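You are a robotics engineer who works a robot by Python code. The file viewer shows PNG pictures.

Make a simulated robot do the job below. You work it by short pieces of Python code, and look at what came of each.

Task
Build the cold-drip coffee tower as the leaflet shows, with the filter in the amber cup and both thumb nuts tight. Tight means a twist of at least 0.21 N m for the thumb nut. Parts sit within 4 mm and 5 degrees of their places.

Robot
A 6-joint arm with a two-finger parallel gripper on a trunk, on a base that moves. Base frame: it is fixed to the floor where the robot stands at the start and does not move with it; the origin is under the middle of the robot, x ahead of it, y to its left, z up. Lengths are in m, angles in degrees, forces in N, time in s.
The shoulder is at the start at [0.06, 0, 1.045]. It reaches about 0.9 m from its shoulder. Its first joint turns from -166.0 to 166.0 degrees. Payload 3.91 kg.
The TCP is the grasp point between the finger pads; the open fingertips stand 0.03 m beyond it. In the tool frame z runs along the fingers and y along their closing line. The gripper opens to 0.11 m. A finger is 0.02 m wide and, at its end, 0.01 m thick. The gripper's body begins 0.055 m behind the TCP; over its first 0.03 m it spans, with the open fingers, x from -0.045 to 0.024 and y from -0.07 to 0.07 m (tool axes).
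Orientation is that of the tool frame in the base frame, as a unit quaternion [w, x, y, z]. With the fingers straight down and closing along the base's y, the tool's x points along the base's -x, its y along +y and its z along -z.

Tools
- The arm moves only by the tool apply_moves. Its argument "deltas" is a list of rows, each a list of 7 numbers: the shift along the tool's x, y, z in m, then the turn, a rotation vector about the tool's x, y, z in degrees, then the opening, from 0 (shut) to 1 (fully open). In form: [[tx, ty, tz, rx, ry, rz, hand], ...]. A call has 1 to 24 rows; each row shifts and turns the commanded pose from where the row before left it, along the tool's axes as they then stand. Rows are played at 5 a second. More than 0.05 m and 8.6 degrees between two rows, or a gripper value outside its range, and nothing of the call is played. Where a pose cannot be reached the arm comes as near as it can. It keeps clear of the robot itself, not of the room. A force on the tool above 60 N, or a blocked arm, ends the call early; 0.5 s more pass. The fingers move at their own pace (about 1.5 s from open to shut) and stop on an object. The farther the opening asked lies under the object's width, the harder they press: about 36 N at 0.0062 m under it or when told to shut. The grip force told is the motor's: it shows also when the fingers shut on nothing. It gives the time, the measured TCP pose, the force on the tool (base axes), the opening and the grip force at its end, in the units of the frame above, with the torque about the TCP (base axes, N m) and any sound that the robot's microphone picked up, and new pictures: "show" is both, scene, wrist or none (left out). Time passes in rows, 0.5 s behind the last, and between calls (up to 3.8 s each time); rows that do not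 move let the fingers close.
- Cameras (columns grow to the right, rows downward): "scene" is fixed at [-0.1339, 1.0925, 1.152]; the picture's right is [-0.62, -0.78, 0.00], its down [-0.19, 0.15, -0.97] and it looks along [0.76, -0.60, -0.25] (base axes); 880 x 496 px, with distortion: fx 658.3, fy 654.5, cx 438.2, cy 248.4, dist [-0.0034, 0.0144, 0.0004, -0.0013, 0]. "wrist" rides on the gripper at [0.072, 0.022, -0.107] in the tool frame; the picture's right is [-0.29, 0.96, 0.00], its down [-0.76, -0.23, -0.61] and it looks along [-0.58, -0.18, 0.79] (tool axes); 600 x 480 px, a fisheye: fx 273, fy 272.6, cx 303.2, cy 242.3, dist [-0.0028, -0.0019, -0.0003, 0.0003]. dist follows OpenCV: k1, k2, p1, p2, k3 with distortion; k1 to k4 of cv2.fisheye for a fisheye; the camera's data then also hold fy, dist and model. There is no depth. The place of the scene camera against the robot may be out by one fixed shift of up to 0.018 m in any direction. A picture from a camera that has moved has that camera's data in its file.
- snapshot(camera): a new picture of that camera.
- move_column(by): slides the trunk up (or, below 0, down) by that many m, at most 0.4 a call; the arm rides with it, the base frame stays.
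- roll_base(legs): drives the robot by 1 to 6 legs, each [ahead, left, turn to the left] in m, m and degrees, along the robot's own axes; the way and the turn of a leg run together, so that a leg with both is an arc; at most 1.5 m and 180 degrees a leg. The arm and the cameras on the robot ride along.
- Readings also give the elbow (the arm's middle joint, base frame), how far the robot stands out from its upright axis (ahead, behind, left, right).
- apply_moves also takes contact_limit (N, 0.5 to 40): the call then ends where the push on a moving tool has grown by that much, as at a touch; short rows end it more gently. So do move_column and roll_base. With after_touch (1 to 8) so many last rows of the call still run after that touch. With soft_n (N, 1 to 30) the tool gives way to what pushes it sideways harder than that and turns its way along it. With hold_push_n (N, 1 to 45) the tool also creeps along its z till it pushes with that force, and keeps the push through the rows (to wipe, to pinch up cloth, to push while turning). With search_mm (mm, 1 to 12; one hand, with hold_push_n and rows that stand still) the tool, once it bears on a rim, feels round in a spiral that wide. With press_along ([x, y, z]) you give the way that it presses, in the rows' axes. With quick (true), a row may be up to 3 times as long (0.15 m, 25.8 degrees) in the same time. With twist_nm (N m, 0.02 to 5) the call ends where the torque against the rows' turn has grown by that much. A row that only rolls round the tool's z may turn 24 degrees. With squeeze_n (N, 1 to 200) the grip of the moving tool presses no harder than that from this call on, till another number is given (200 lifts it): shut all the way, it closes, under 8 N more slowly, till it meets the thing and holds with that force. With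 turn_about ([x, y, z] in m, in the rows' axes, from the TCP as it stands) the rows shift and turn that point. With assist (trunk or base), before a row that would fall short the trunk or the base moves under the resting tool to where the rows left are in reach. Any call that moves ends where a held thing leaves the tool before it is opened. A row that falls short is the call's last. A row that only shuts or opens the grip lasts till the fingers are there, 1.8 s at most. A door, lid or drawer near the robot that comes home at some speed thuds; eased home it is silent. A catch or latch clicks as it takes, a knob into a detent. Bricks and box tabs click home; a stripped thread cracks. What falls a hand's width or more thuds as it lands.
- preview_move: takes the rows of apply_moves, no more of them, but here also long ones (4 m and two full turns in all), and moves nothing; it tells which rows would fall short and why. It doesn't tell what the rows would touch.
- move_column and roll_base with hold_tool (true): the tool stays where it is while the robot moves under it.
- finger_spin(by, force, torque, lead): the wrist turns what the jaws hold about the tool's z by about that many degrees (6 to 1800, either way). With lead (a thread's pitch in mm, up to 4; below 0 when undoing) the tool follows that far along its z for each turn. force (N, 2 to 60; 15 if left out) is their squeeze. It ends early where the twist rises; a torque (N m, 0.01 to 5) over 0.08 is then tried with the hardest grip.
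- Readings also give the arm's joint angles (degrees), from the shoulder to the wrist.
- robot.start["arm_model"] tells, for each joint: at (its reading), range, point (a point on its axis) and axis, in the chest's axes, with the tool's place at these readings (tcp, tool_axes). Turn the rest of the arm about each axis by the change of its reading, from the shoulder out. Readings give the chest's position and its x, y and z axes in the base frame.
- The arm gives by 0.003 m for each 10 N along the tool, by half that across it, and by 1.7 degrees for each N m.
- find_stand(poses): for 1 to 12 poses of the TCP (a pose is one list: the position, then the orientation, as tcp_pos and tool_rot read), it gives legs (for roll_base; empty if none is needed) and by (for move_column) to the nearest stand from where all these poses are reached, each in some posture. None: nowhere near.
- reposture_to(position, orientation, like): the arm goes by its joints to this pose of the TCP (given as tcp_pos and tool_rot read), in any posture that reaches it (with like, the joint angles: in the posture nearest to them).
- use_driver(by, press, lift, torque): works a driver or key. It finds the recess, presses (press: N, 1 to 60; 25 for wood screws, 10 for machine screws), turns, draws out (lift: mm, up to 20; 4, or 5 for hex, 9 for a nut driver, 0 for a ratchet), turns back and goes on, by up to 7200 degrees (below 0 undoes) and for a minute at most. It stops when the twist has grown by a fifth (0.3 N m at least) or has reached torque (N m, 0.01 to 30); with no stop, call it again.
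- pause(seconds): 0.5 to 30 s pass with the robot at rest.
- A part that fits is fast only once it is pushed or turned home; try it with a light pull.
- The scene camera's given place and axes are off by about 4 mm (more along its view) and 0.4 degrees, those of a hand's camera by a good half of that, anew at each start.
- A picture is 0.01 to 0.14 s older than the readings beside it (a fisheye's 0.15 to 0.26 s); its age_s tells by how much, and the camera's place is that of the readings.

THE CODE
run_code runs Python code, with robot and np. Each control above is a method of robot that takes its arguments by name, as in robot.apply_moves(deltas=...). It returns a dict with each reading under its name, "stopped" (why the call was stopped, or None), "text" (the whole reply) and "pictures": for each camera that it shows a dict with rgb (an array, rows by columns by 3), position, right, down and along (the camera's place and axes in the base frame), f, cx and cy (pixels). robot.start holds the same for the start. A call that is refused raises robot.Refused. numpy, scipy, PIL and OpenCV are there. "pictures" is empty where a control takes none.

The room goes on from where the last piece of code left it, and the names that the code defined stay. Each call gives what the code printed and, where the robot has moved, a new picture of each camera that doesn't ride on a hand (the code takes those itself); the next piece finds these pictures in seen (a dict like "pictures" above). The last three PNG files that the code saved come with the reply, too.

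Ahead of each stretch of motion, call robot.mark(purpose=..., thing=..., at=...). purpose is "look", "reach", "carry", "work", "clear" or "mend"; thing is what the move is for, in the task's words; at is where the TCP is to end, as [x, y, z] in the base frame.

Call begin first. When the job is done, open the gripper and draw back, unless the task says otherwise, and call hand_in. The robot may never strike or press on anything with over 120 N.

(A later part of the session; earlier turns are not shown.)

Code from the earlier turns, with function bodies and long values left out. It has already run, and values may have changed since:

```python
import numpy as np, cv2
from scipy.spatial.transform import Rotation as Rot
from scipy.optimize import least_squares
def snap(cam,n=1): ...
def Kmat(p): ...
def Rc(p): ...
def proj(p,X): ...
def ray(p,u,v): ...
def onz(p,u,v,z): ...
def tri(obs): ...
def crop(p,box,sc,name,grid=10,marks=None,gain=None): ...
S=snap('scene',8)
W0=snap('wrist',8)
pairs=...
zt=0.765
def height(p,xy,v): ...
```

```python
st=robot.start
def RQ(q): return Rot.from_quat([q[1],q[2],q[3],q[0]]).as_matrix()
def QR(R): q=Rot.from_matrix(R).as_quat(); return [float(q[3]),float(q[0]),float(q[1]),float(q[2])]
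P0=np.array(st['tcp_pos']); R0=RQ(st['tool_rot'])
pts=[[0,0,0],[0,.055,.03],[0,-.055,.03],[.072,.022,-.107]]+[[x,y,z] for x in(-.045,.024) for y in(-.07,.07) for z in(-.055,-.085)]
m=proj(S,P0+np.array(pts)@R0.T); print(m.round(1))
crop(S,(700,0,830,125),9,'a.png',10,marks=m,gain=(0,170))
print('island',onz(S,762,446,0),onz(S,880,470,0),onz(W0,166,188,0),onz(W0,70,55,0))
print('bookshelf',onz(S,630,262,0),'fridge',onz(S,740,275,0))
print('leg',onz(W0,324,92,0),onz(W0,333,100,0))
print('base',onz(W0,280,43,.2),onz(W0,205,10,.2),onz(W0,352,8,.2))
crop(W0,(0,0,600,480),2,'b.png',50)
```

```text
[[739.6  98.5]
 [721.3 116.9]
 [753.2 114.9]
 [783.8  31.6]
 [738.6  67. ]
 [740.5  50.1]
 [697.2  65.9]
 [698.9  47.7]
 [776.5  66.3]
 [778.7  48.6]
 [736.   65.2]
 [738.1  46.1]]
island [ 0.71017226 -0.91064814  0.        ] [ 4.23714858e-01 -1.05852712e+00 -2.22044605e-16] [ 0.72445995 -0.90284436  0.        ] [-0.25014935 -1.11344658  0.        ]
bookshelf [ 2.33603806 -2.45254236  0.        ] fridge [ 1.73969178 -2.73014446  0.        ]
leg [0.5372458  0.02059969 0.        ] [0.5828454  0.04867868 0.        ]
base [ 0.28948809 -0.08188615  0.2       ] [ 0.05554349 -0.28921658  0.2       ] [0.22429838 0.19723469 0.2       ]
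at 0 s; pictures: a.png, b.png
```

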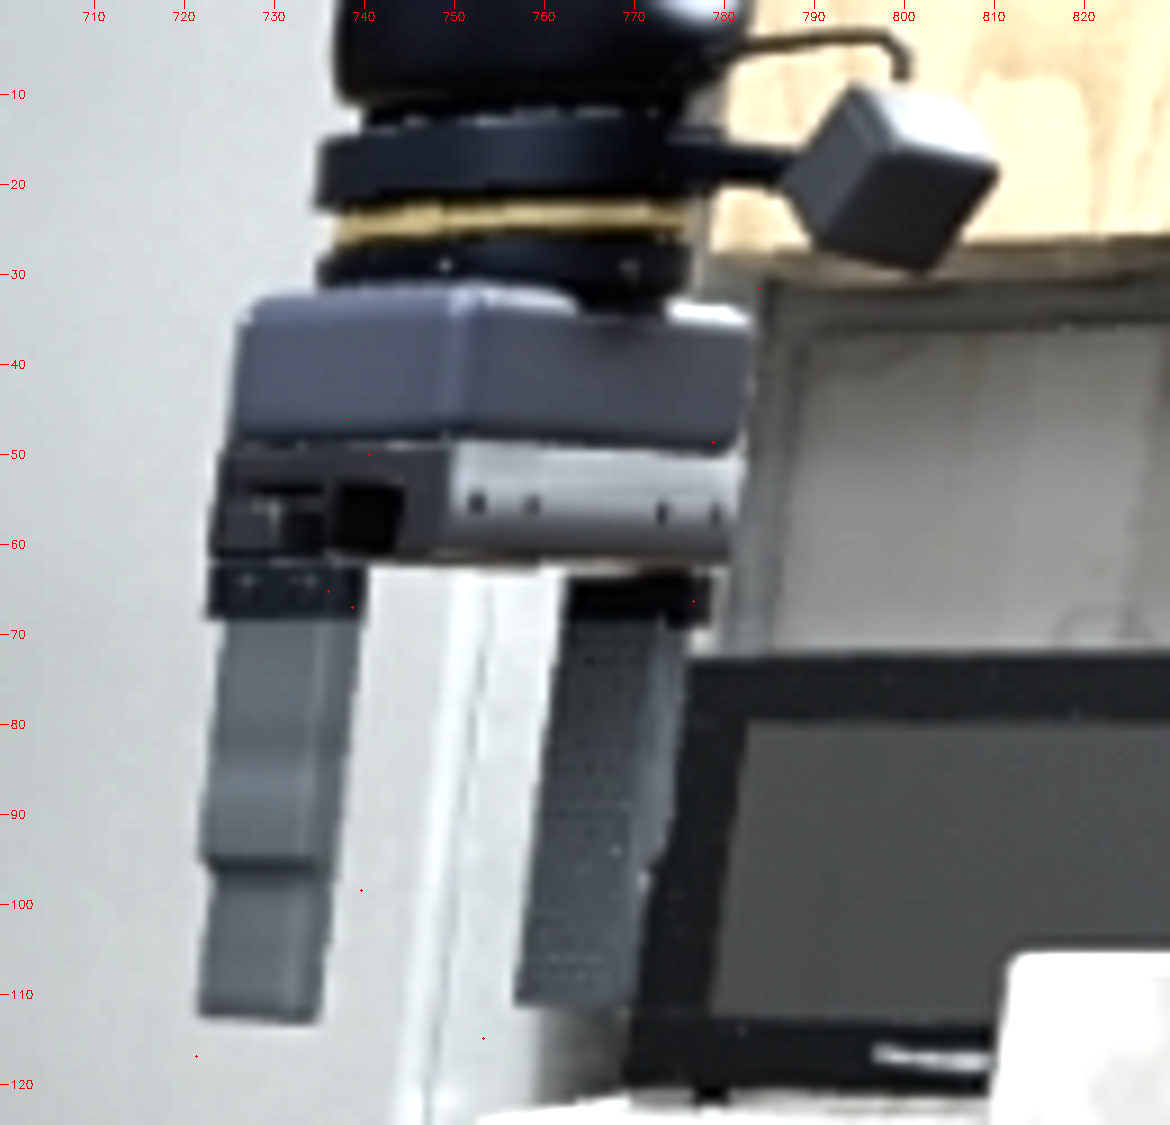

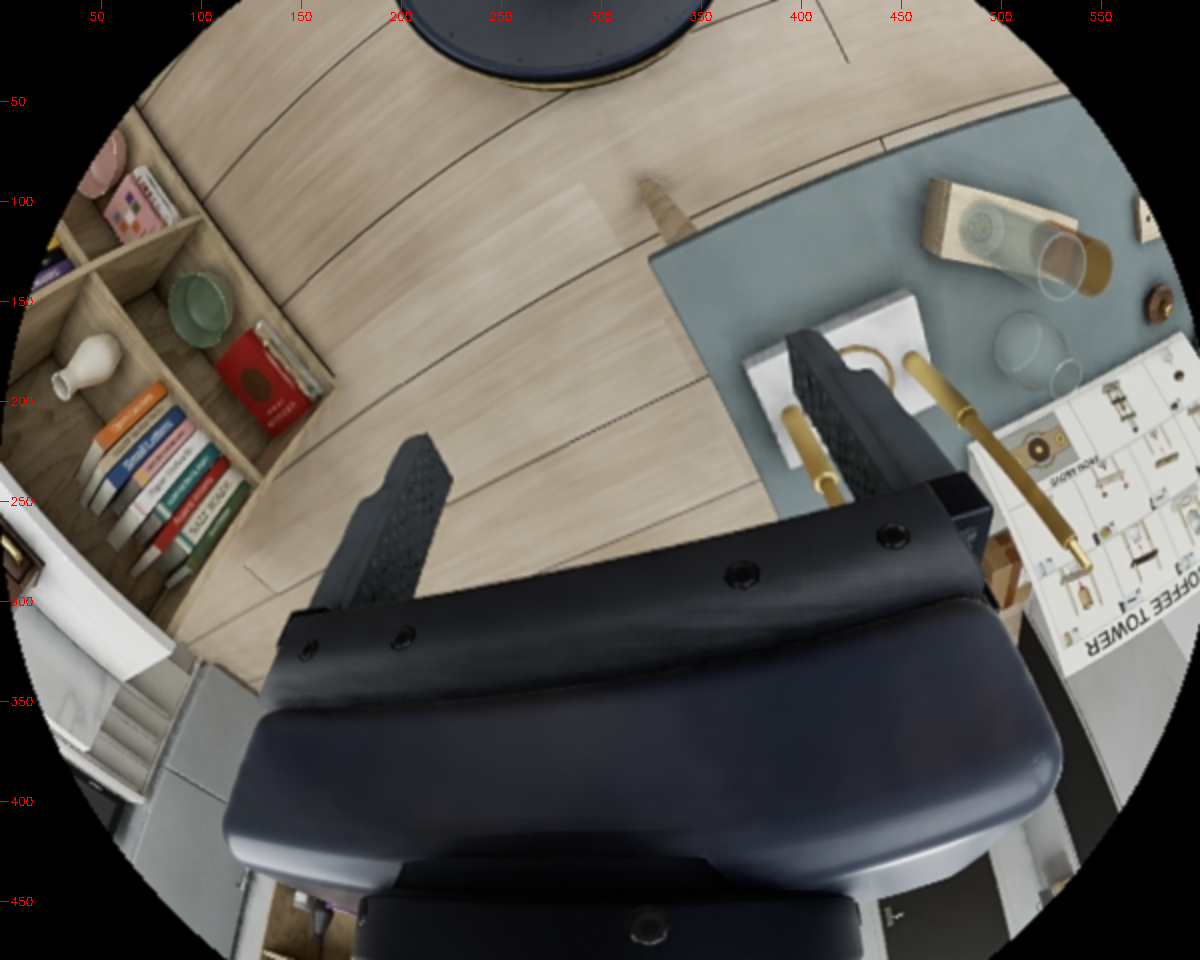

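```python
AM=robot.start['arm_model']; JI=[0,1,3,4,5,6]
AT=np.array(AM['at'])[JI]; RNG=np.array(AM['range'])[JI]; PT=np.array(AM['point'])[JI]; AX=np.array(AM['axis'])[JI]; AX/=np.linalg.norm(AX,axis=1)[:,None]
TA=np.array(AM['tool_axes']).T; TT=np.array(AM['tcp'])
def Rz(d): return Rot.from_euler('z',d,degrees=True).as_matrix()
def Ry(d): return Rot.from_euler('y',d,degrees=True).as_matrix()
def Rx(d): return Rot.from_euler('x',d,degrees=True).as_matrix()
def fk(q,stand):
    R=Rz(stand[2]); t=np.array([stand[0],stand[1],stand[3]]); pts=[]
    for i in range(6):
        pts.append(R@PT[i]+t)
        Ri=Rot.from_rotvec(AX[i]*np.radians(q[i]-AT[i])).as_matrix()
        t=t+R@(PT[i]-Ri@PT[i]); R=R@Ri
    return R@TT+t,R@TA,np.array(pts)
def ik(P,R,stand,q0):
    def f(q):
        p,r,_=fk(q,stand); return np.r_[(p-P)*1000,Rot.from_matrix(r@R.T).as_rotvec()*300]
    s=least_squares(f,np.clip(q0,RNG[:,0]+.1,RNG[:,1]-.1),bounds=(RNG[:,0],RNG[:,1]),max_nfev=60)
    return s.x,np.linalg.norm(s.fun)
TH=12.2; O=np.array([.507,-.030,0]); EA=Rz(TH)[:,0]; EB=Rz(TH)[:,1]; EZ=np.array([0,0,1.])
def T(a,b,z): return O+a*EA+b*EB+z*EZ
def AB(P): P=np.array(P,float); d=P[:2]-O[:2]; return np.array([d@EA[:2],d@EB[:2]]+list(P[2:]))
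RD=np.array([[-1,0,0],[0,1,0],[0,0,-1.]])
def ori(yaw,tilt=0): return Rz(yaw)@RD@Ry(tilt)   # yaw: heading of tool -x ; tilt<0 leans fingers toward -x (camera low)
print(ori(0,-45).round(2))
def slerp(Ra,Rb,t): return Ra@Rot.from_rotvec(Rot.from_matrix(Ra.T@Rb).as_rotvec()*t).as_matrix()
def sim(way,stand,q0,n=8,verbose=True):
    q=np.array(q0,float); out=[]
    q,e=ik(*way[0][:2],stand,q)
    for (Pa,Ra,*_),(Pb,Rb,*nm) in zip(way[:-1],way[1:]):
        worst=0; mw=999
        for t in np.linspace(0,1,n+1)[1:]:
            q,e=ik(Pa+(Pb-Pa)*t,slerp(Ra,Rb,t),stand,q); worst=max(worst,e); mw=min(mw,abs(q[4])); out.append(q)
        if verbose: print('  ',nm,q.round(0),'err %.1f minwrist %.0f'%(worst,mw),'elbow',AB(fk(q,stand)[2][2]).round(2),'wrist',AB(fk(q,stand)[2][4]).round(2))
    return out
# dark shelf heading (from grip end to far end): 120 deg ; posts: 102 deg.  camera-high grip: tool +x points to far end
for sa,sb,hd,zc in[(-0.15,-0.26,40,1.1),(-0.05,-0.33,50,1.1),(0.0,-0.35,60,1.1)]:
    stand=[*T(sa,sb,0)[:2],hd,zc]; print(sa,sb,np.round(stand,3))
    way=[(T(.15,0,1.15),ori(hd),'s'),(T(.238,.335,1.15),ori(102-18),'above carafe'),(T(.238,.335,.875),ori(102-18),'carafe'),(T(.182,.122,1.2),ori(102-18),'above tower'),(T(.182,.122,.9),ori(102-18),'tower')]
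    sim(way,stand,AT)
    way=[(T(.15,0,1.15),ori(hd),'s'),(T(.4,0.05,1.1),ori(120-180,45),'mid'),(T(.475,.06,.795),ori(120-180,45),'dark'),(T(.182,.05,1.12),ori(102-180,45),'above tower'),(T(.182,.05,.935),ori(102-180,45),'tower')]
    sim(way,stand,AT)
    way=[(T(.15,0,1.15),ori(hd),'s'),(T(.4,0.05,1.1),ori(120,-45),'mid'),(T(.475,.06,.795),ori(120,-45),'dark'),(T(.182,.05,1.12),ori(102,-45),'above tower'),(T(.182,.05,.935),ori(102,-45),'tower')]
    sim(way,stand,AT)
```

```text
[[-0.71  0.    0.71]
 [ 0.    1.    0.  ]
 [-0.71  0.   -0.71]]
-0.15 -0.26 [ 0.415 -0.316 40.     1.1  ]
   ['above carafe'] [-32.  68.   2.  -0. 109. -12.] err 6.6 minwrist 77 elbow [0.07 0.05 1.27] wrist [0.23 0.33 1.35]
   ['carafe'] [-32.  77.  31.  -0.  72. -12.] err 0.0 minwrist 72 elbow [0.08 0.07 1.21] wrist [0.24 0.34 1.08]
   ['above tower'] [-24.  23.  69.  -0.  88. -20.] err 0.0 minwrist 70 elbow [-0.03 -0.14  1.45] wrist [0.18 0.12 1.41]
   ['tower'] [-24.  47.  90.  -0.  43. -20.] err 0.0 minwrist 43 elbow [ 0.05 -0.04  1.37] wrist [0.18 0.12 1.11]
   ['mid'] [13. 47. 59. 46. 80. 76.] err 0.0 minwrist 78 elbow [ 0.14 -0.17  1.37] wrist [ 0.44 -0.09  1.24]
   ['dark'] [14. 89. 32. 48. 71. 65.] err 0.0 minwrist 70 elbow [ 0.26 -0.14  1.14] wrist [ 0.52 -0.08  0.94]
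   ['above tower'] [  2.  11. 110.  55.  51.  83.] err 0.0 minwrist 51 elbow [-0.06 -0.22  1.46] wrist [ 0.18 -0.09  1.26]
   ['tower'] [  2.  39. 118.  91.  39.  34.] err 0.0 minwrist 39 elbow [ 0.09 -0.14  1.4 ] wrist [ 0.18 -0.09  1.08]
   ['mid'] [  13.   47.   59.   46.   80. -104.] err 0.0 minwrist 61 elbow [ 0.14 -0.17  1.37] wrist [ 0.44 -0.09  1.24]
   ['dark'] [  14.   89.   32.   48.   71. -115.] err 0.0 minwrist 70 elbow [ 0.26 -0.14  1.14] wrist [ 0.52 -0.08  0.94]
   ['above tower'] [  2.  11. 110.  55.  51. -97.] err 0.0 minwrist 51 elbow [-0.06 -0.22  1.46] wrist [ 0.18 -0.09  1.26]
   ['tower'] [   2.   39.  118.   91.   39. -146.] err 0.0 minwrist 39 elbow [ 0.09 -0.14  1.4 ] wrist [ 0.18 -0.09  1.08]
-0.05 -0.33 [ 0.528 -0.363 50.     1.1  ]
   ['above carafe'] [-31.  68.   2.  -0. 108.  -3.] err 17.7 minwrist 77 elbow [0.11 0.01 1.26] wrist [0.23 0.32 1.35]
   ['carafe'] [-31.  81.  23.  -0.  76.  -3.] err 8.1 minwrist 76 elbow [0.12 0.04 1.19] wrist [0.24 0.34 1.08]
   ['above tower'] [-28.  24.  68.  -0.  88.  -6.] err 0.0 minwrist 72 elbow [ 0.05 -0.18  1.45] wrist [0.18 0.12 1.41]
   ['tower'] [-28.  47.  90.  -0.  43.  -6.] err 0.0 minwrist 43 elbow [ 0.1  -0.07  1.37] wrist [0.18 0.12 1.11]
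   ['mid'] [13. 37. 76. 49. 69. 77.] err 0.0 minwrist 69 elbow [ 0.18 -0.21  1.41] wrist [ 0.44 -0.09  1.24]
   ['dark'] [15. 79. 57. 57. 57. 56.] err 0.0 minwrist 57 elbow [ 0.32 -0.16  1.2 ] wrist [ 0.52 -0.08  0.94]
   ['above tower'] [ -9.   5. 117.  55.  36.  98.] err 0.0 minwrist 36 elbow [-0.   -0.29  1.47] wrist [ 0.18 -0.09  1.26]
   ['tower'] [ -9.  37. 125. 120.  34.  22.] err 0.0 minwrist 29 elbow [ 0.13 -0.15  1.41] wrist [ 0.18 -0.09  1.08]
   ['mid'] [  13.   37.   76.   49.   69. -103.] err 0.0 minwrist 55 elbow [ 0.18 -0.21  1.41] wrist [ 0.44 -0.09  1.24]
   ['dark'] [  15.   79.   57.   57.   57. -124.] err 0.0 minwrist 57 elbow [ 0.32 -0.16  1.2 ] wrist [ 0.52 -0.08  0.94]
   ['above tower'] [ -9.   5. 117.  55.  36. -82.] err 0.0 minwrist 36 elbow [-0.   -0.29  1.47] wrist [ 0.18 -0.09  1.26]
   ['tower'] [  -9.   37.  125.  120.   34. -158.] err 0.0 minwrist 29 elbow [ 0.13 -0.15  1.41] wrist [ 0.18 -0.09  1.08]
0.0 -0.35 [ 0.581 -0.372 60.     1.1  ]
   ['above carafe'] [-25.  68.   2.  -0. 108.   1.] err 15.9 minwrist 77 elbow [0.14 0.01 1.26] wrist [0.23 0.32 1.35]
   ['carafe'] [-25.  80.  25.  -0.  75.   1.] err 6.2 minwrist 75 elbow [0.14 0.03 1.19] wrist [0.24 0.34 1.08]
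   ['above tower'] [-24.  23.  69.  -0.  88.  -0.] err 0.0 minwrist 71 elbow [ 0.08 -0.2   1.45] wrist [0.18 0.12 1.41]
   ['tower'] [-24.  47.  90.  -0.  43.  -0.] err 0.0 minwrist 43 elbow [ 0.12 -0.07  1.37] wrist [0.18 0.12 1.11]
   ['mid'] [19. 33. 84. 50. 64. 77.] err 0.0 minwrist 64 elbow [ 0.19 -0.22  1.42] wrist [ 0.44 -0.09  1.24]
   ['dark'] [22. 75. 66. 62. 52. 51.] err 0.0 minwrist 52 elbow [ 0.35 -0.16  1.22] wrist [ 0.52 -0.08  0.94]
   ['above tower'] [ -8.   2. 119.  53.  29. 106.] err 0.0 minwrist 29 elbow [ 0.03 -0.32  1.46] wrist [ 0.18 -0.09  1.26]
   ['tower'] [ -8.  36. 128. 134.  33.  16.] err 0.0 minwrist 23 elbow [ 0.15 -0.15  1.41] wrist [ 0.18 -0.09  1.08]
   ['mid'] [  19.   33.   84.   50.   64. -103.] err 0.0 minwrist 53 elbow [ 0.19 -0.22  1.42] wrist [ 0.44 -0.09  1.24]
   ['dark'] [  22.   75.   66.   62.   52. -129.] err 0.0 minwrist 52 elbow [ 0.35 -0.16  1.22] wrist [ 0.52 -0.08  0.94]
   ['above tower'] [ -8.   2. 119.  53.  29. -74.] err 0.0 minwrist 29 elbow [ 0.03 -0.32  1.46] wrist [ 0.18 -0.09  1.26]
   ['tower'] [  -8.   36.  128.  134.   33. -164.] err 0.0 minwrist 23 elbow [ 0.15 -0.15  1.41] wrist [ 0.18 -0.09  1.08]
at 0 s; pictures: none, as the robot has not moved
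```

```python
CUR={}; LOG=[]; PICS={}
def upd(r,quiet=False):
    CUR['r']=r; CUR['P']=np.array(r['tcp_pos'],float); q=np.array(r['tool_rot'],float); CUR['R']=RQ(q/np.linalg.norm(q)); CUR['q']=np.array(r['joint angles'])[JI]
    cp=r['chest position']; ca=np.array(r['chest axes']); CUR['stand']=[cp[0],cp[1],np.degrees(np.arctan2(ca[0][1],ca[0][0])),cp[2]]
    LOG.append({k:v for k,v in r.items() if k!='pictures'})
    if not quiet: print(r['text'])
    return r
def brief(r): print('t',r['time_s'],'stop:',r['stopped'],'P',r['tcp_pos'],'q',r['tool_rot'],'F',r['force'],'T',r['ft_torque'],'w',r['gripper_width'],'g',r['grasp_force'],'j',r['joint angles'])
def look(name,n=4):
    w=snap('wrist',n); s=snap('scene',n)
    for p in (w,s): p['P']=CUR['P'].copy(); p['R']=CUR['R'].copy(); p['w']=CUR['r']['gripper_width']
    PICS[name]=(w,s); return w,s
upd(robot.start,True)
for p in (W0,S): p['P']=CUR['P'].copy(); p['R']=CUR['R'].copy(); p['w']=.11
PICS['0']=(W0,S)
def dense(wps,rad=0.06,n=40):
    # wps: (P,R,g) ; corners rounded
    Ps=[np.array(w[0],float) for w in wps]; L=[max(np.linalg.norm(b-a),1e-6) for a,b in zip(Ps[:-1],Ps[1:])]
    def at(u):
        i=min(int(u),len(wps)-2); t=u-i
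        return Ps[i]+(Ps[i+1]-Ps[i])*t, slerp(wps[i][1],wps[i+1][1],t), wps[i][2]+(wps[i+1][2]-wps[i][2])*t
    out=[]
    for u in np.linspace(0,len(wps)-1,n*(len(wps)-1)+1):
        P,R,g=at(u); k=int(round(u))
        if 0<k<len(wps)-1:
            r=wps[k][3] if len(wps[k])>3 else rad
            ua=min(r/L[k-1],.5); ub=min(r/L[k],.5)
            if r>0 and k-ua<u<k+ub:
                t=.5*(u-(k-ua))/ua if u<k else .5+.5*(u-k)/ub
                A=at(k-ua); B=at(k+ub)
                P=(1-t)**2*A[0]+2*t*(1-t)*Ps[k]+t*t*B[0]
                R=slerp(slerp(A[1],wps[k][1],t),slerp(wps[k][1],B[1],t),t)
        out.append((P,R,g))
    return out
def plan(wps,g0,v=0.04,w=7.5,rad=0.06,start=None,ease=True):
    P,R=start if start else (CUR['P'],CUR['R'])
    D=dense([(P,R,g0)]+list(wps),rad)
    c=np.r_[0,np.cumsum([max(np.linalg.norm(b[0]-a[0])/v,np.degrees(Rot.from_matrix(a[1].T@b[1]).magnitude())/w,1e-6) for a,b in zip(D[:-1],D[1:])])]
    tot=c[-1]; N=int(np.ceil(tot+(2 if ease else 0)))
    wt=np.ones(N)
    if ease and N>=4: wt[[0,-1]]=.33; wt[[1,-2]]=.67
    elif ease and N==3: wt[[0,-1]]=.5
    s=np.r_[0,np.cumsum(wt)]/wt.sum()*tot; poses=[]
    for x in s:
        i=min(np.searchsorted(c,x,side='right')-1,len(D)-2); t=(x-c[i])/(c[i+1]-c[i])
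        poses.append((D[i][0]+(D[i+1][0]-D[i][0])*t,slerp(D[i][1],D[i+1][1],t),D[i][2]+(D[i+1][2]-D[i][2])*t))
    rows=[[*(a[1].T@(b[0]-a[0])),*np.degrees(Rot.from_matrix(a[1].T@b[1]).as_rotvec()),float(np.clip(b[2],0,1))] for a,b in zip(poses[:-1],poses[1:])]
    return [[float(x) for x in r] for r in rows],poses
G={'g':1.0}
def go(wps,v=0.04,w=7.5,rad=0.06,extra=0,ease=True,full=False,**kw):
    rows,poses=plan(wps,G['g'],v,w,rad,ease=ease); rows+=[[0,0,0,0,0,0,rows[-1][6]]]*extra
    for i in range(0,len(rows),24):
        r=upd(robot.apply_moves(deltas=rows[i:i+24],**kw),not full)
        if not full: brief(r)
        ex=[l for l in r['text'].split('\n') if not any(l.startswith(k) for k in ('time_s','tcp_pos','tool_rot','force:','ft_torque','gripper_w','grasp_f','joint a','elbow','trunk t','robot x','stands','chest'))]
        if ex and not full: print(ex)
        if r['stopped']: break
    G['g']=rows[-1][6]; return r
def check(wps,v=0.04,w=7.5,rad=0.06):
    rows,poses=plan(wps,G['g'],v,w,rad); q=CUR['q'].copy(); qs=[]; es=[]
    for P,R,g in poses:
        q,e=ik(P,R,CUR['stand'],q); qs.append(q); es.append(e)
    qs=np.array(qs); print('rows',len(rows),'err',round(max(es),1),'qmin',qs.min(0).round(),'qmax',qs.max(0).round(),'step',abs(np.diff(qs,axis=0)).max(0).round())
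    if len(rows)<=24: print(robot.preview_move(deltas=rows)['text'])
    return poses,qs
robot.mark(purpose='reach',thing='carafe',at=[0.635,-0.052,1.122])
r=upd(robot.roll_base(legs=[[0.17,0,0]]))
w,s=look('1'); crop(w,(0,0,600,480),2,'a.png',50); crop(s,(580,0,780,200),6,'b.png',10,gain=(0,200))
```

```text
time_s: 1.6
tcp_pos: [0.6404, -0.0528, 1.1217]
tool_rot: [0.0, -0.001, 1.0, -0.001]
force: [0.2, -0.1, -0.7]
ft_torque: [-0.03, -0.02, 0.05]
gripper_width: 0.11
grasp_force: 0.0
joint angles: [7.5, 16.9, 0.0, 80.9, 0.0, 82.2, -7.4]
elbow: [0.3115, -0.0089, 1.4011]
trunk travel left (down, up): [-0.485, 0.105]
robot x, y, heading: [0.1777, -0.0006, -0.2]
stands out: [0.507, 0.296, 0.296, 0.296]
chest position: [0.1783, 0.0006, 1.0449]
chest axes: [[1.0, 0.0, 0.0], [0.0, 1.0, -0.0004], [0.0, 0.0004, 1.0]]
at 2 s; pictures: scene, a.png, b.png
```

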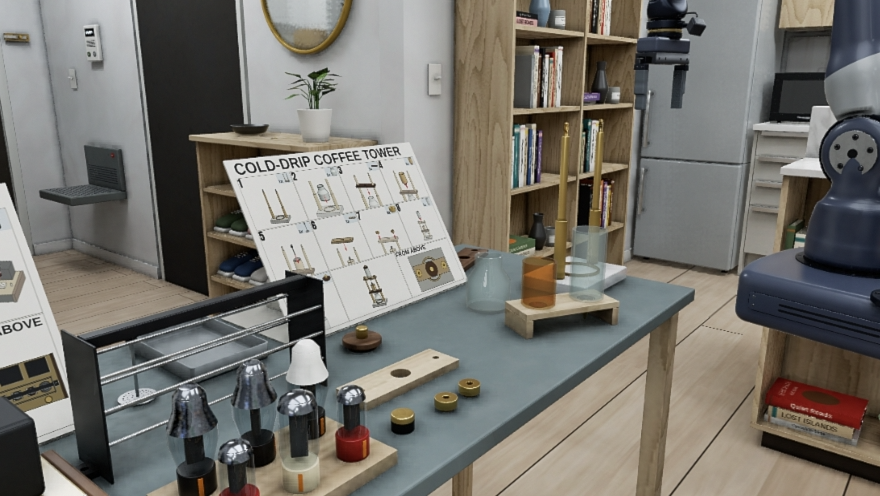

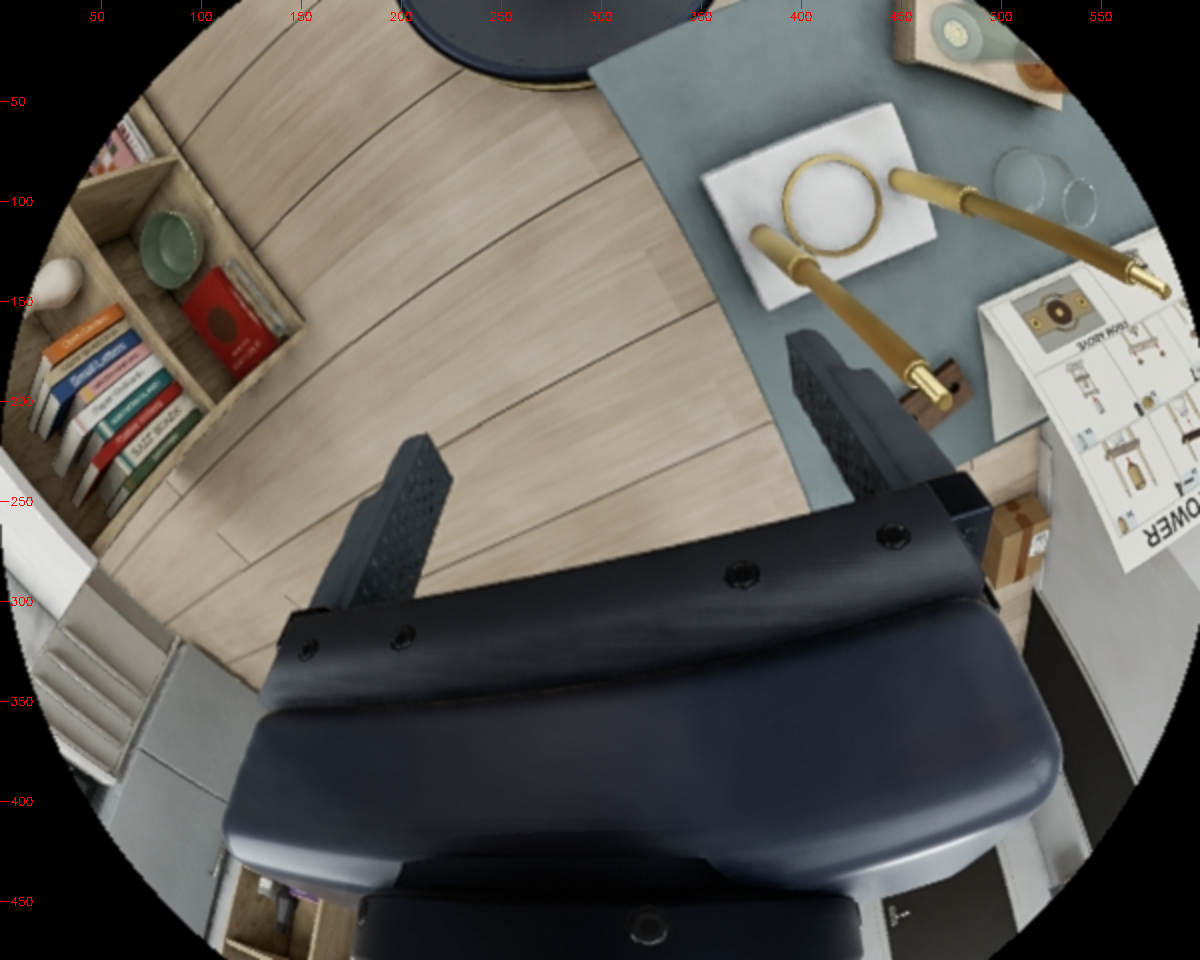

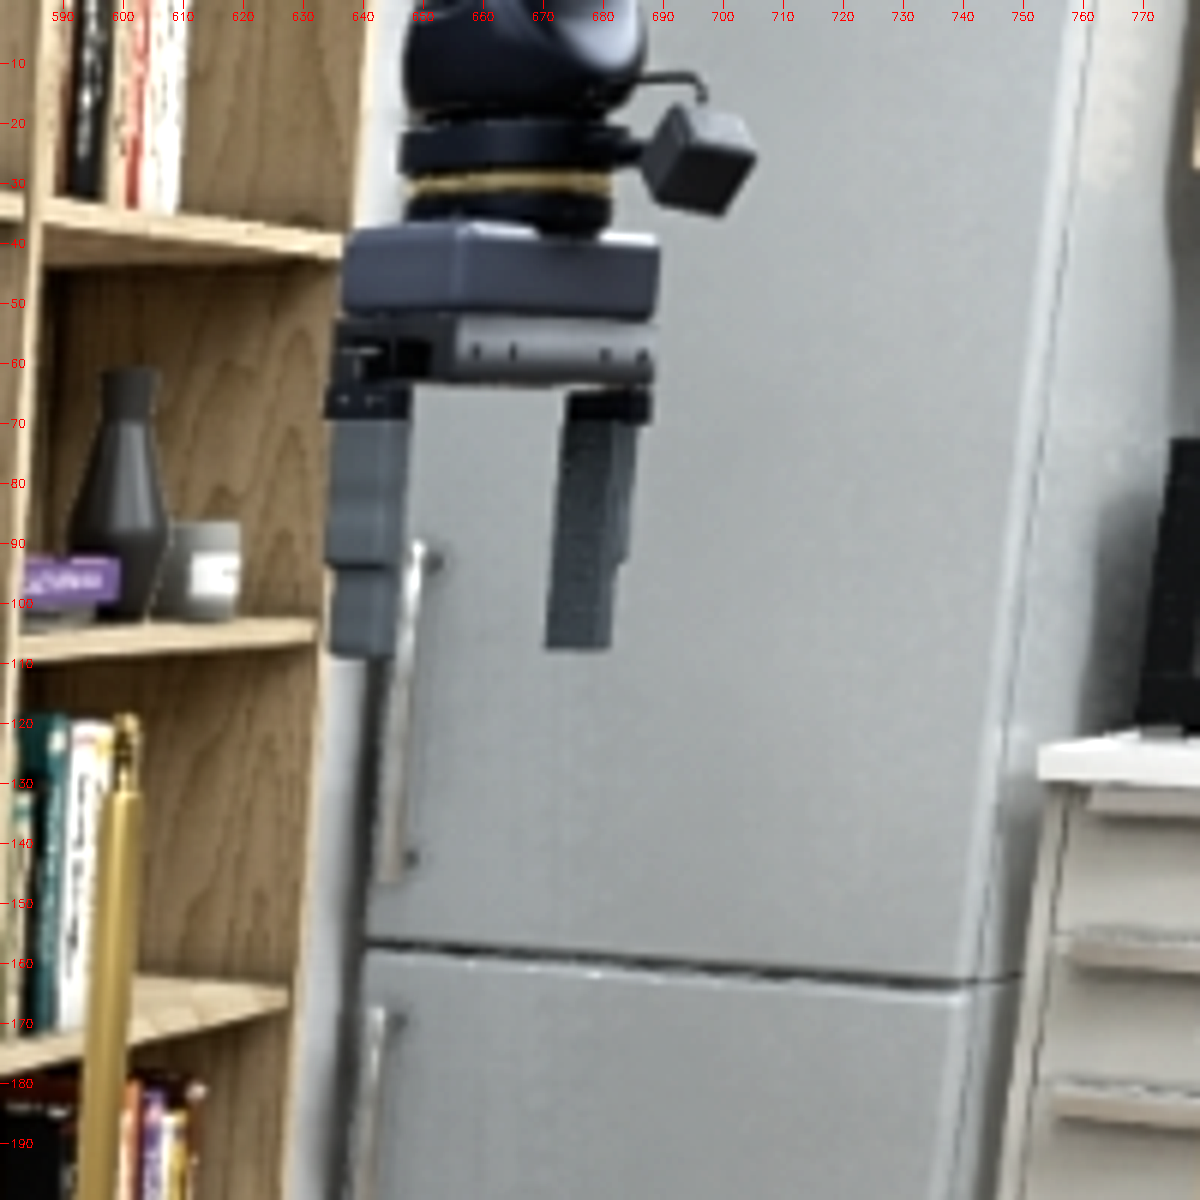

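```python
wps=[(np.array([0.655,0.15,1.15]),ori(45),1.0)]
check(wps)
robot.mark(purpose='reach',thing='carafe',at=[0.668,0.347,0.875])
go(wps)
w,s=look('2'); crop(w,(0,0,600,480),2,'a.png',50); crop(s,(480,0,680,200),6,'b.png',10,gain=(0,200))
```

```text
rows 8 err 0.0 qmin [-20.  17.  70.  -0.  82. -25.] qmax [ 7. 22. 81. -0. 88. -8.] step [5. 1. 3. 0. 1. 3.]
every row is in reach
t 4.2 stop: None P [0.6566, 0.1481, 1.1499] q [-0.001, -0.381, 0.925, 0.001] F [0.0, -0.3, 0.4] T [0.02, 0.01, 0.01] w 0.11 g 0.0 j [-19.4, 21.9, 0.0, 69.5, 0.1, 88.7, -25.4]
["joints allow a turn about the tool's z of: [190.0, -140.0]"]
at 4 s; pictures: scene, a.png, b.png
```

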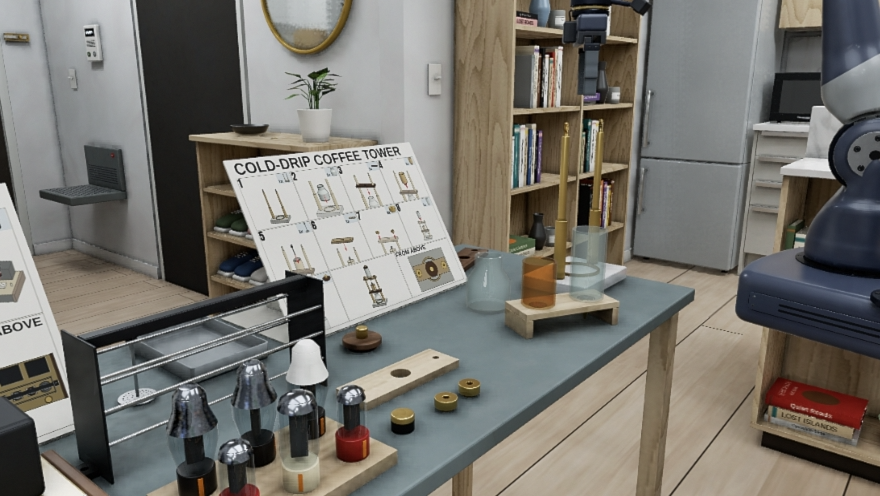

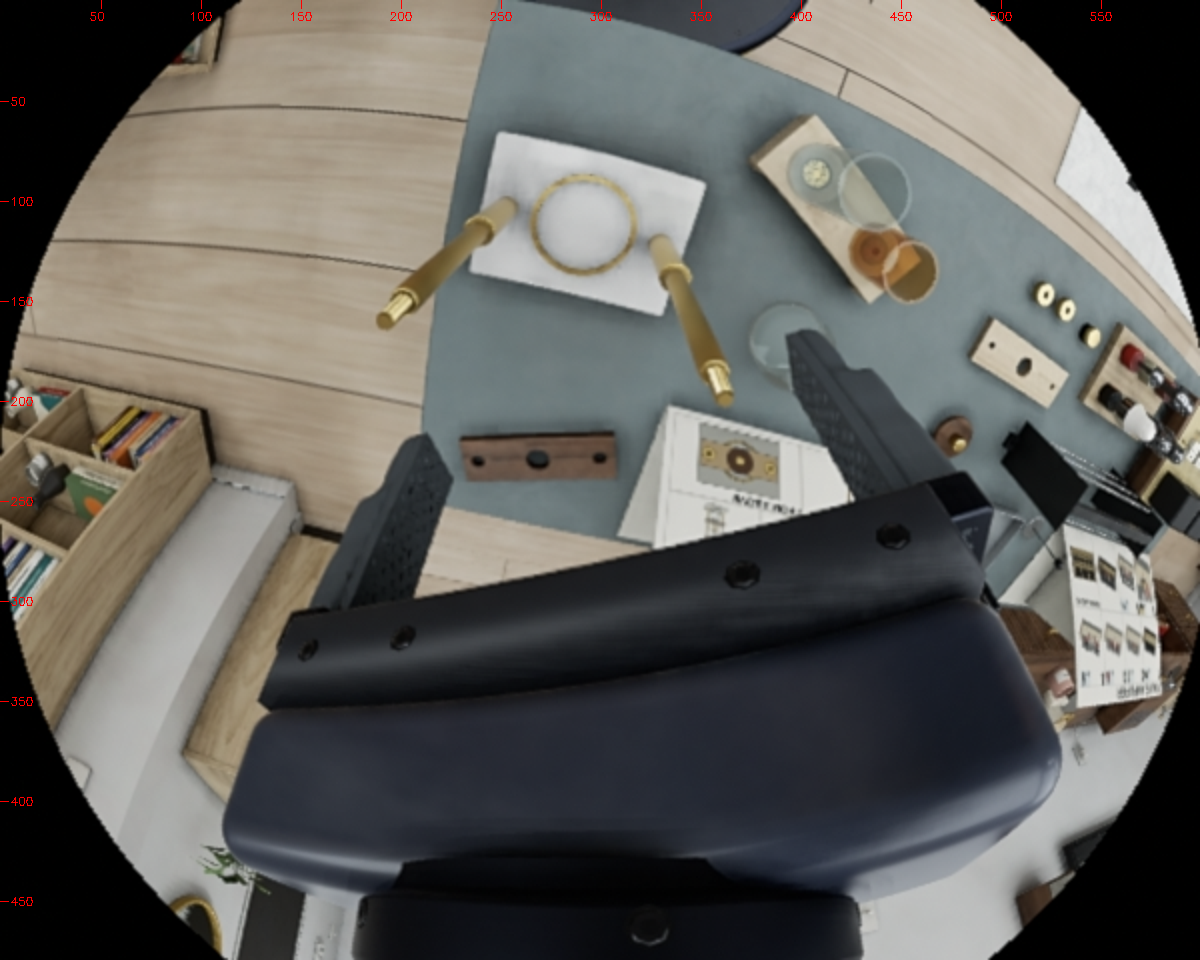

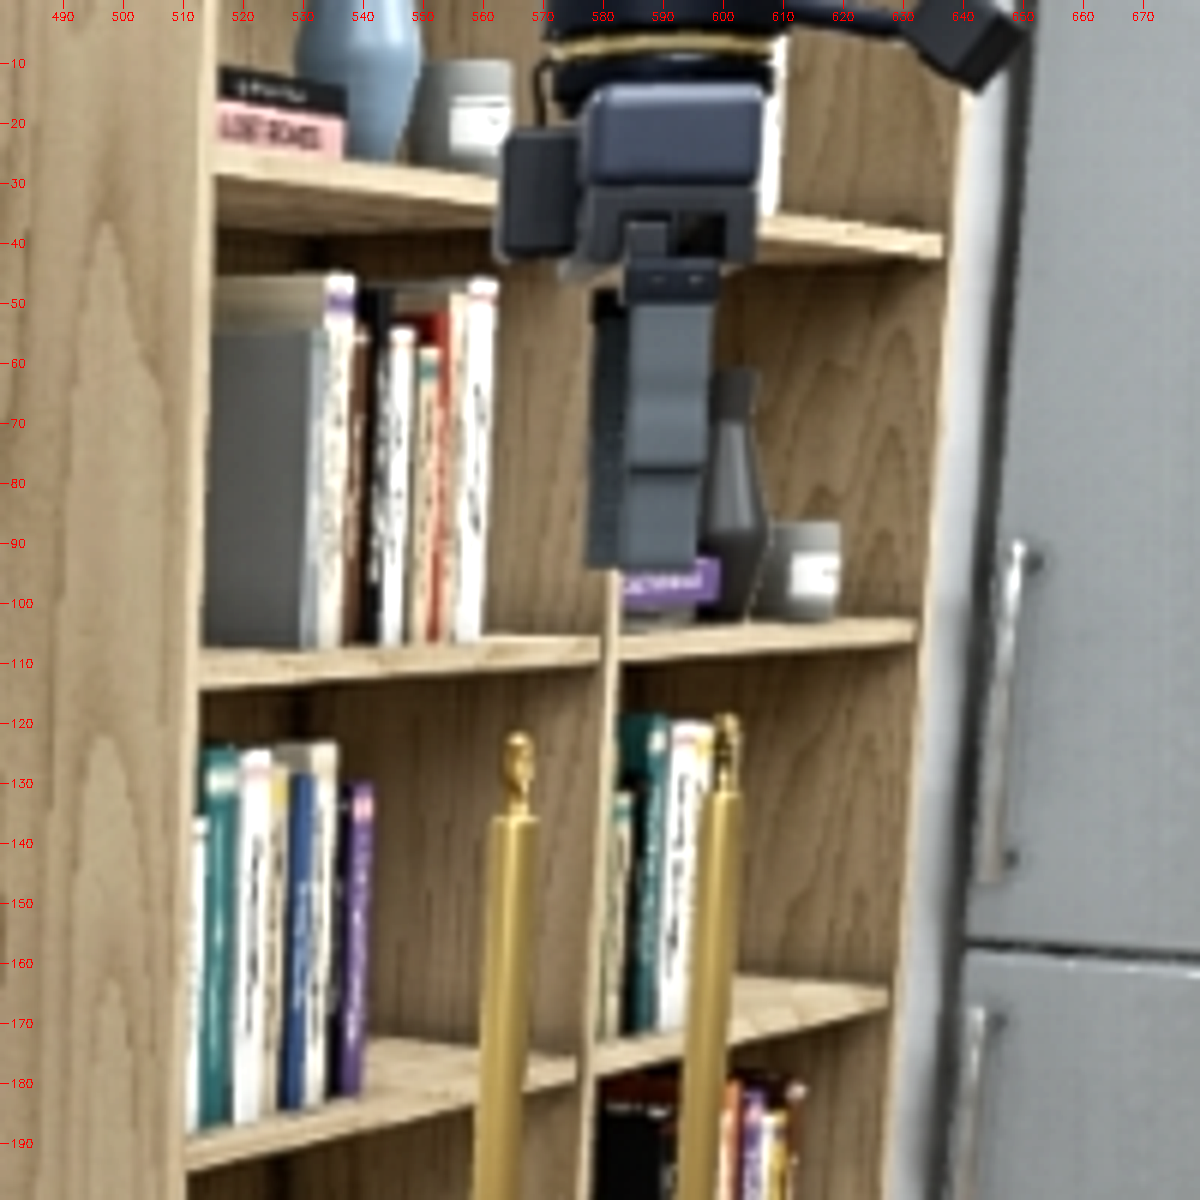

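```python
W1=PICS['1'][0]; W2=PICS['2'][0]
crop(W2,(180,50,380,260),6,'a.png',10)
crop(W2,(360,40,570,250),6,'b.png',10)
crop(W1,(340,0,600,220),5,'c.png',10)
```

```text
at 4 s; pictures: a.png, b.png, c.png
```

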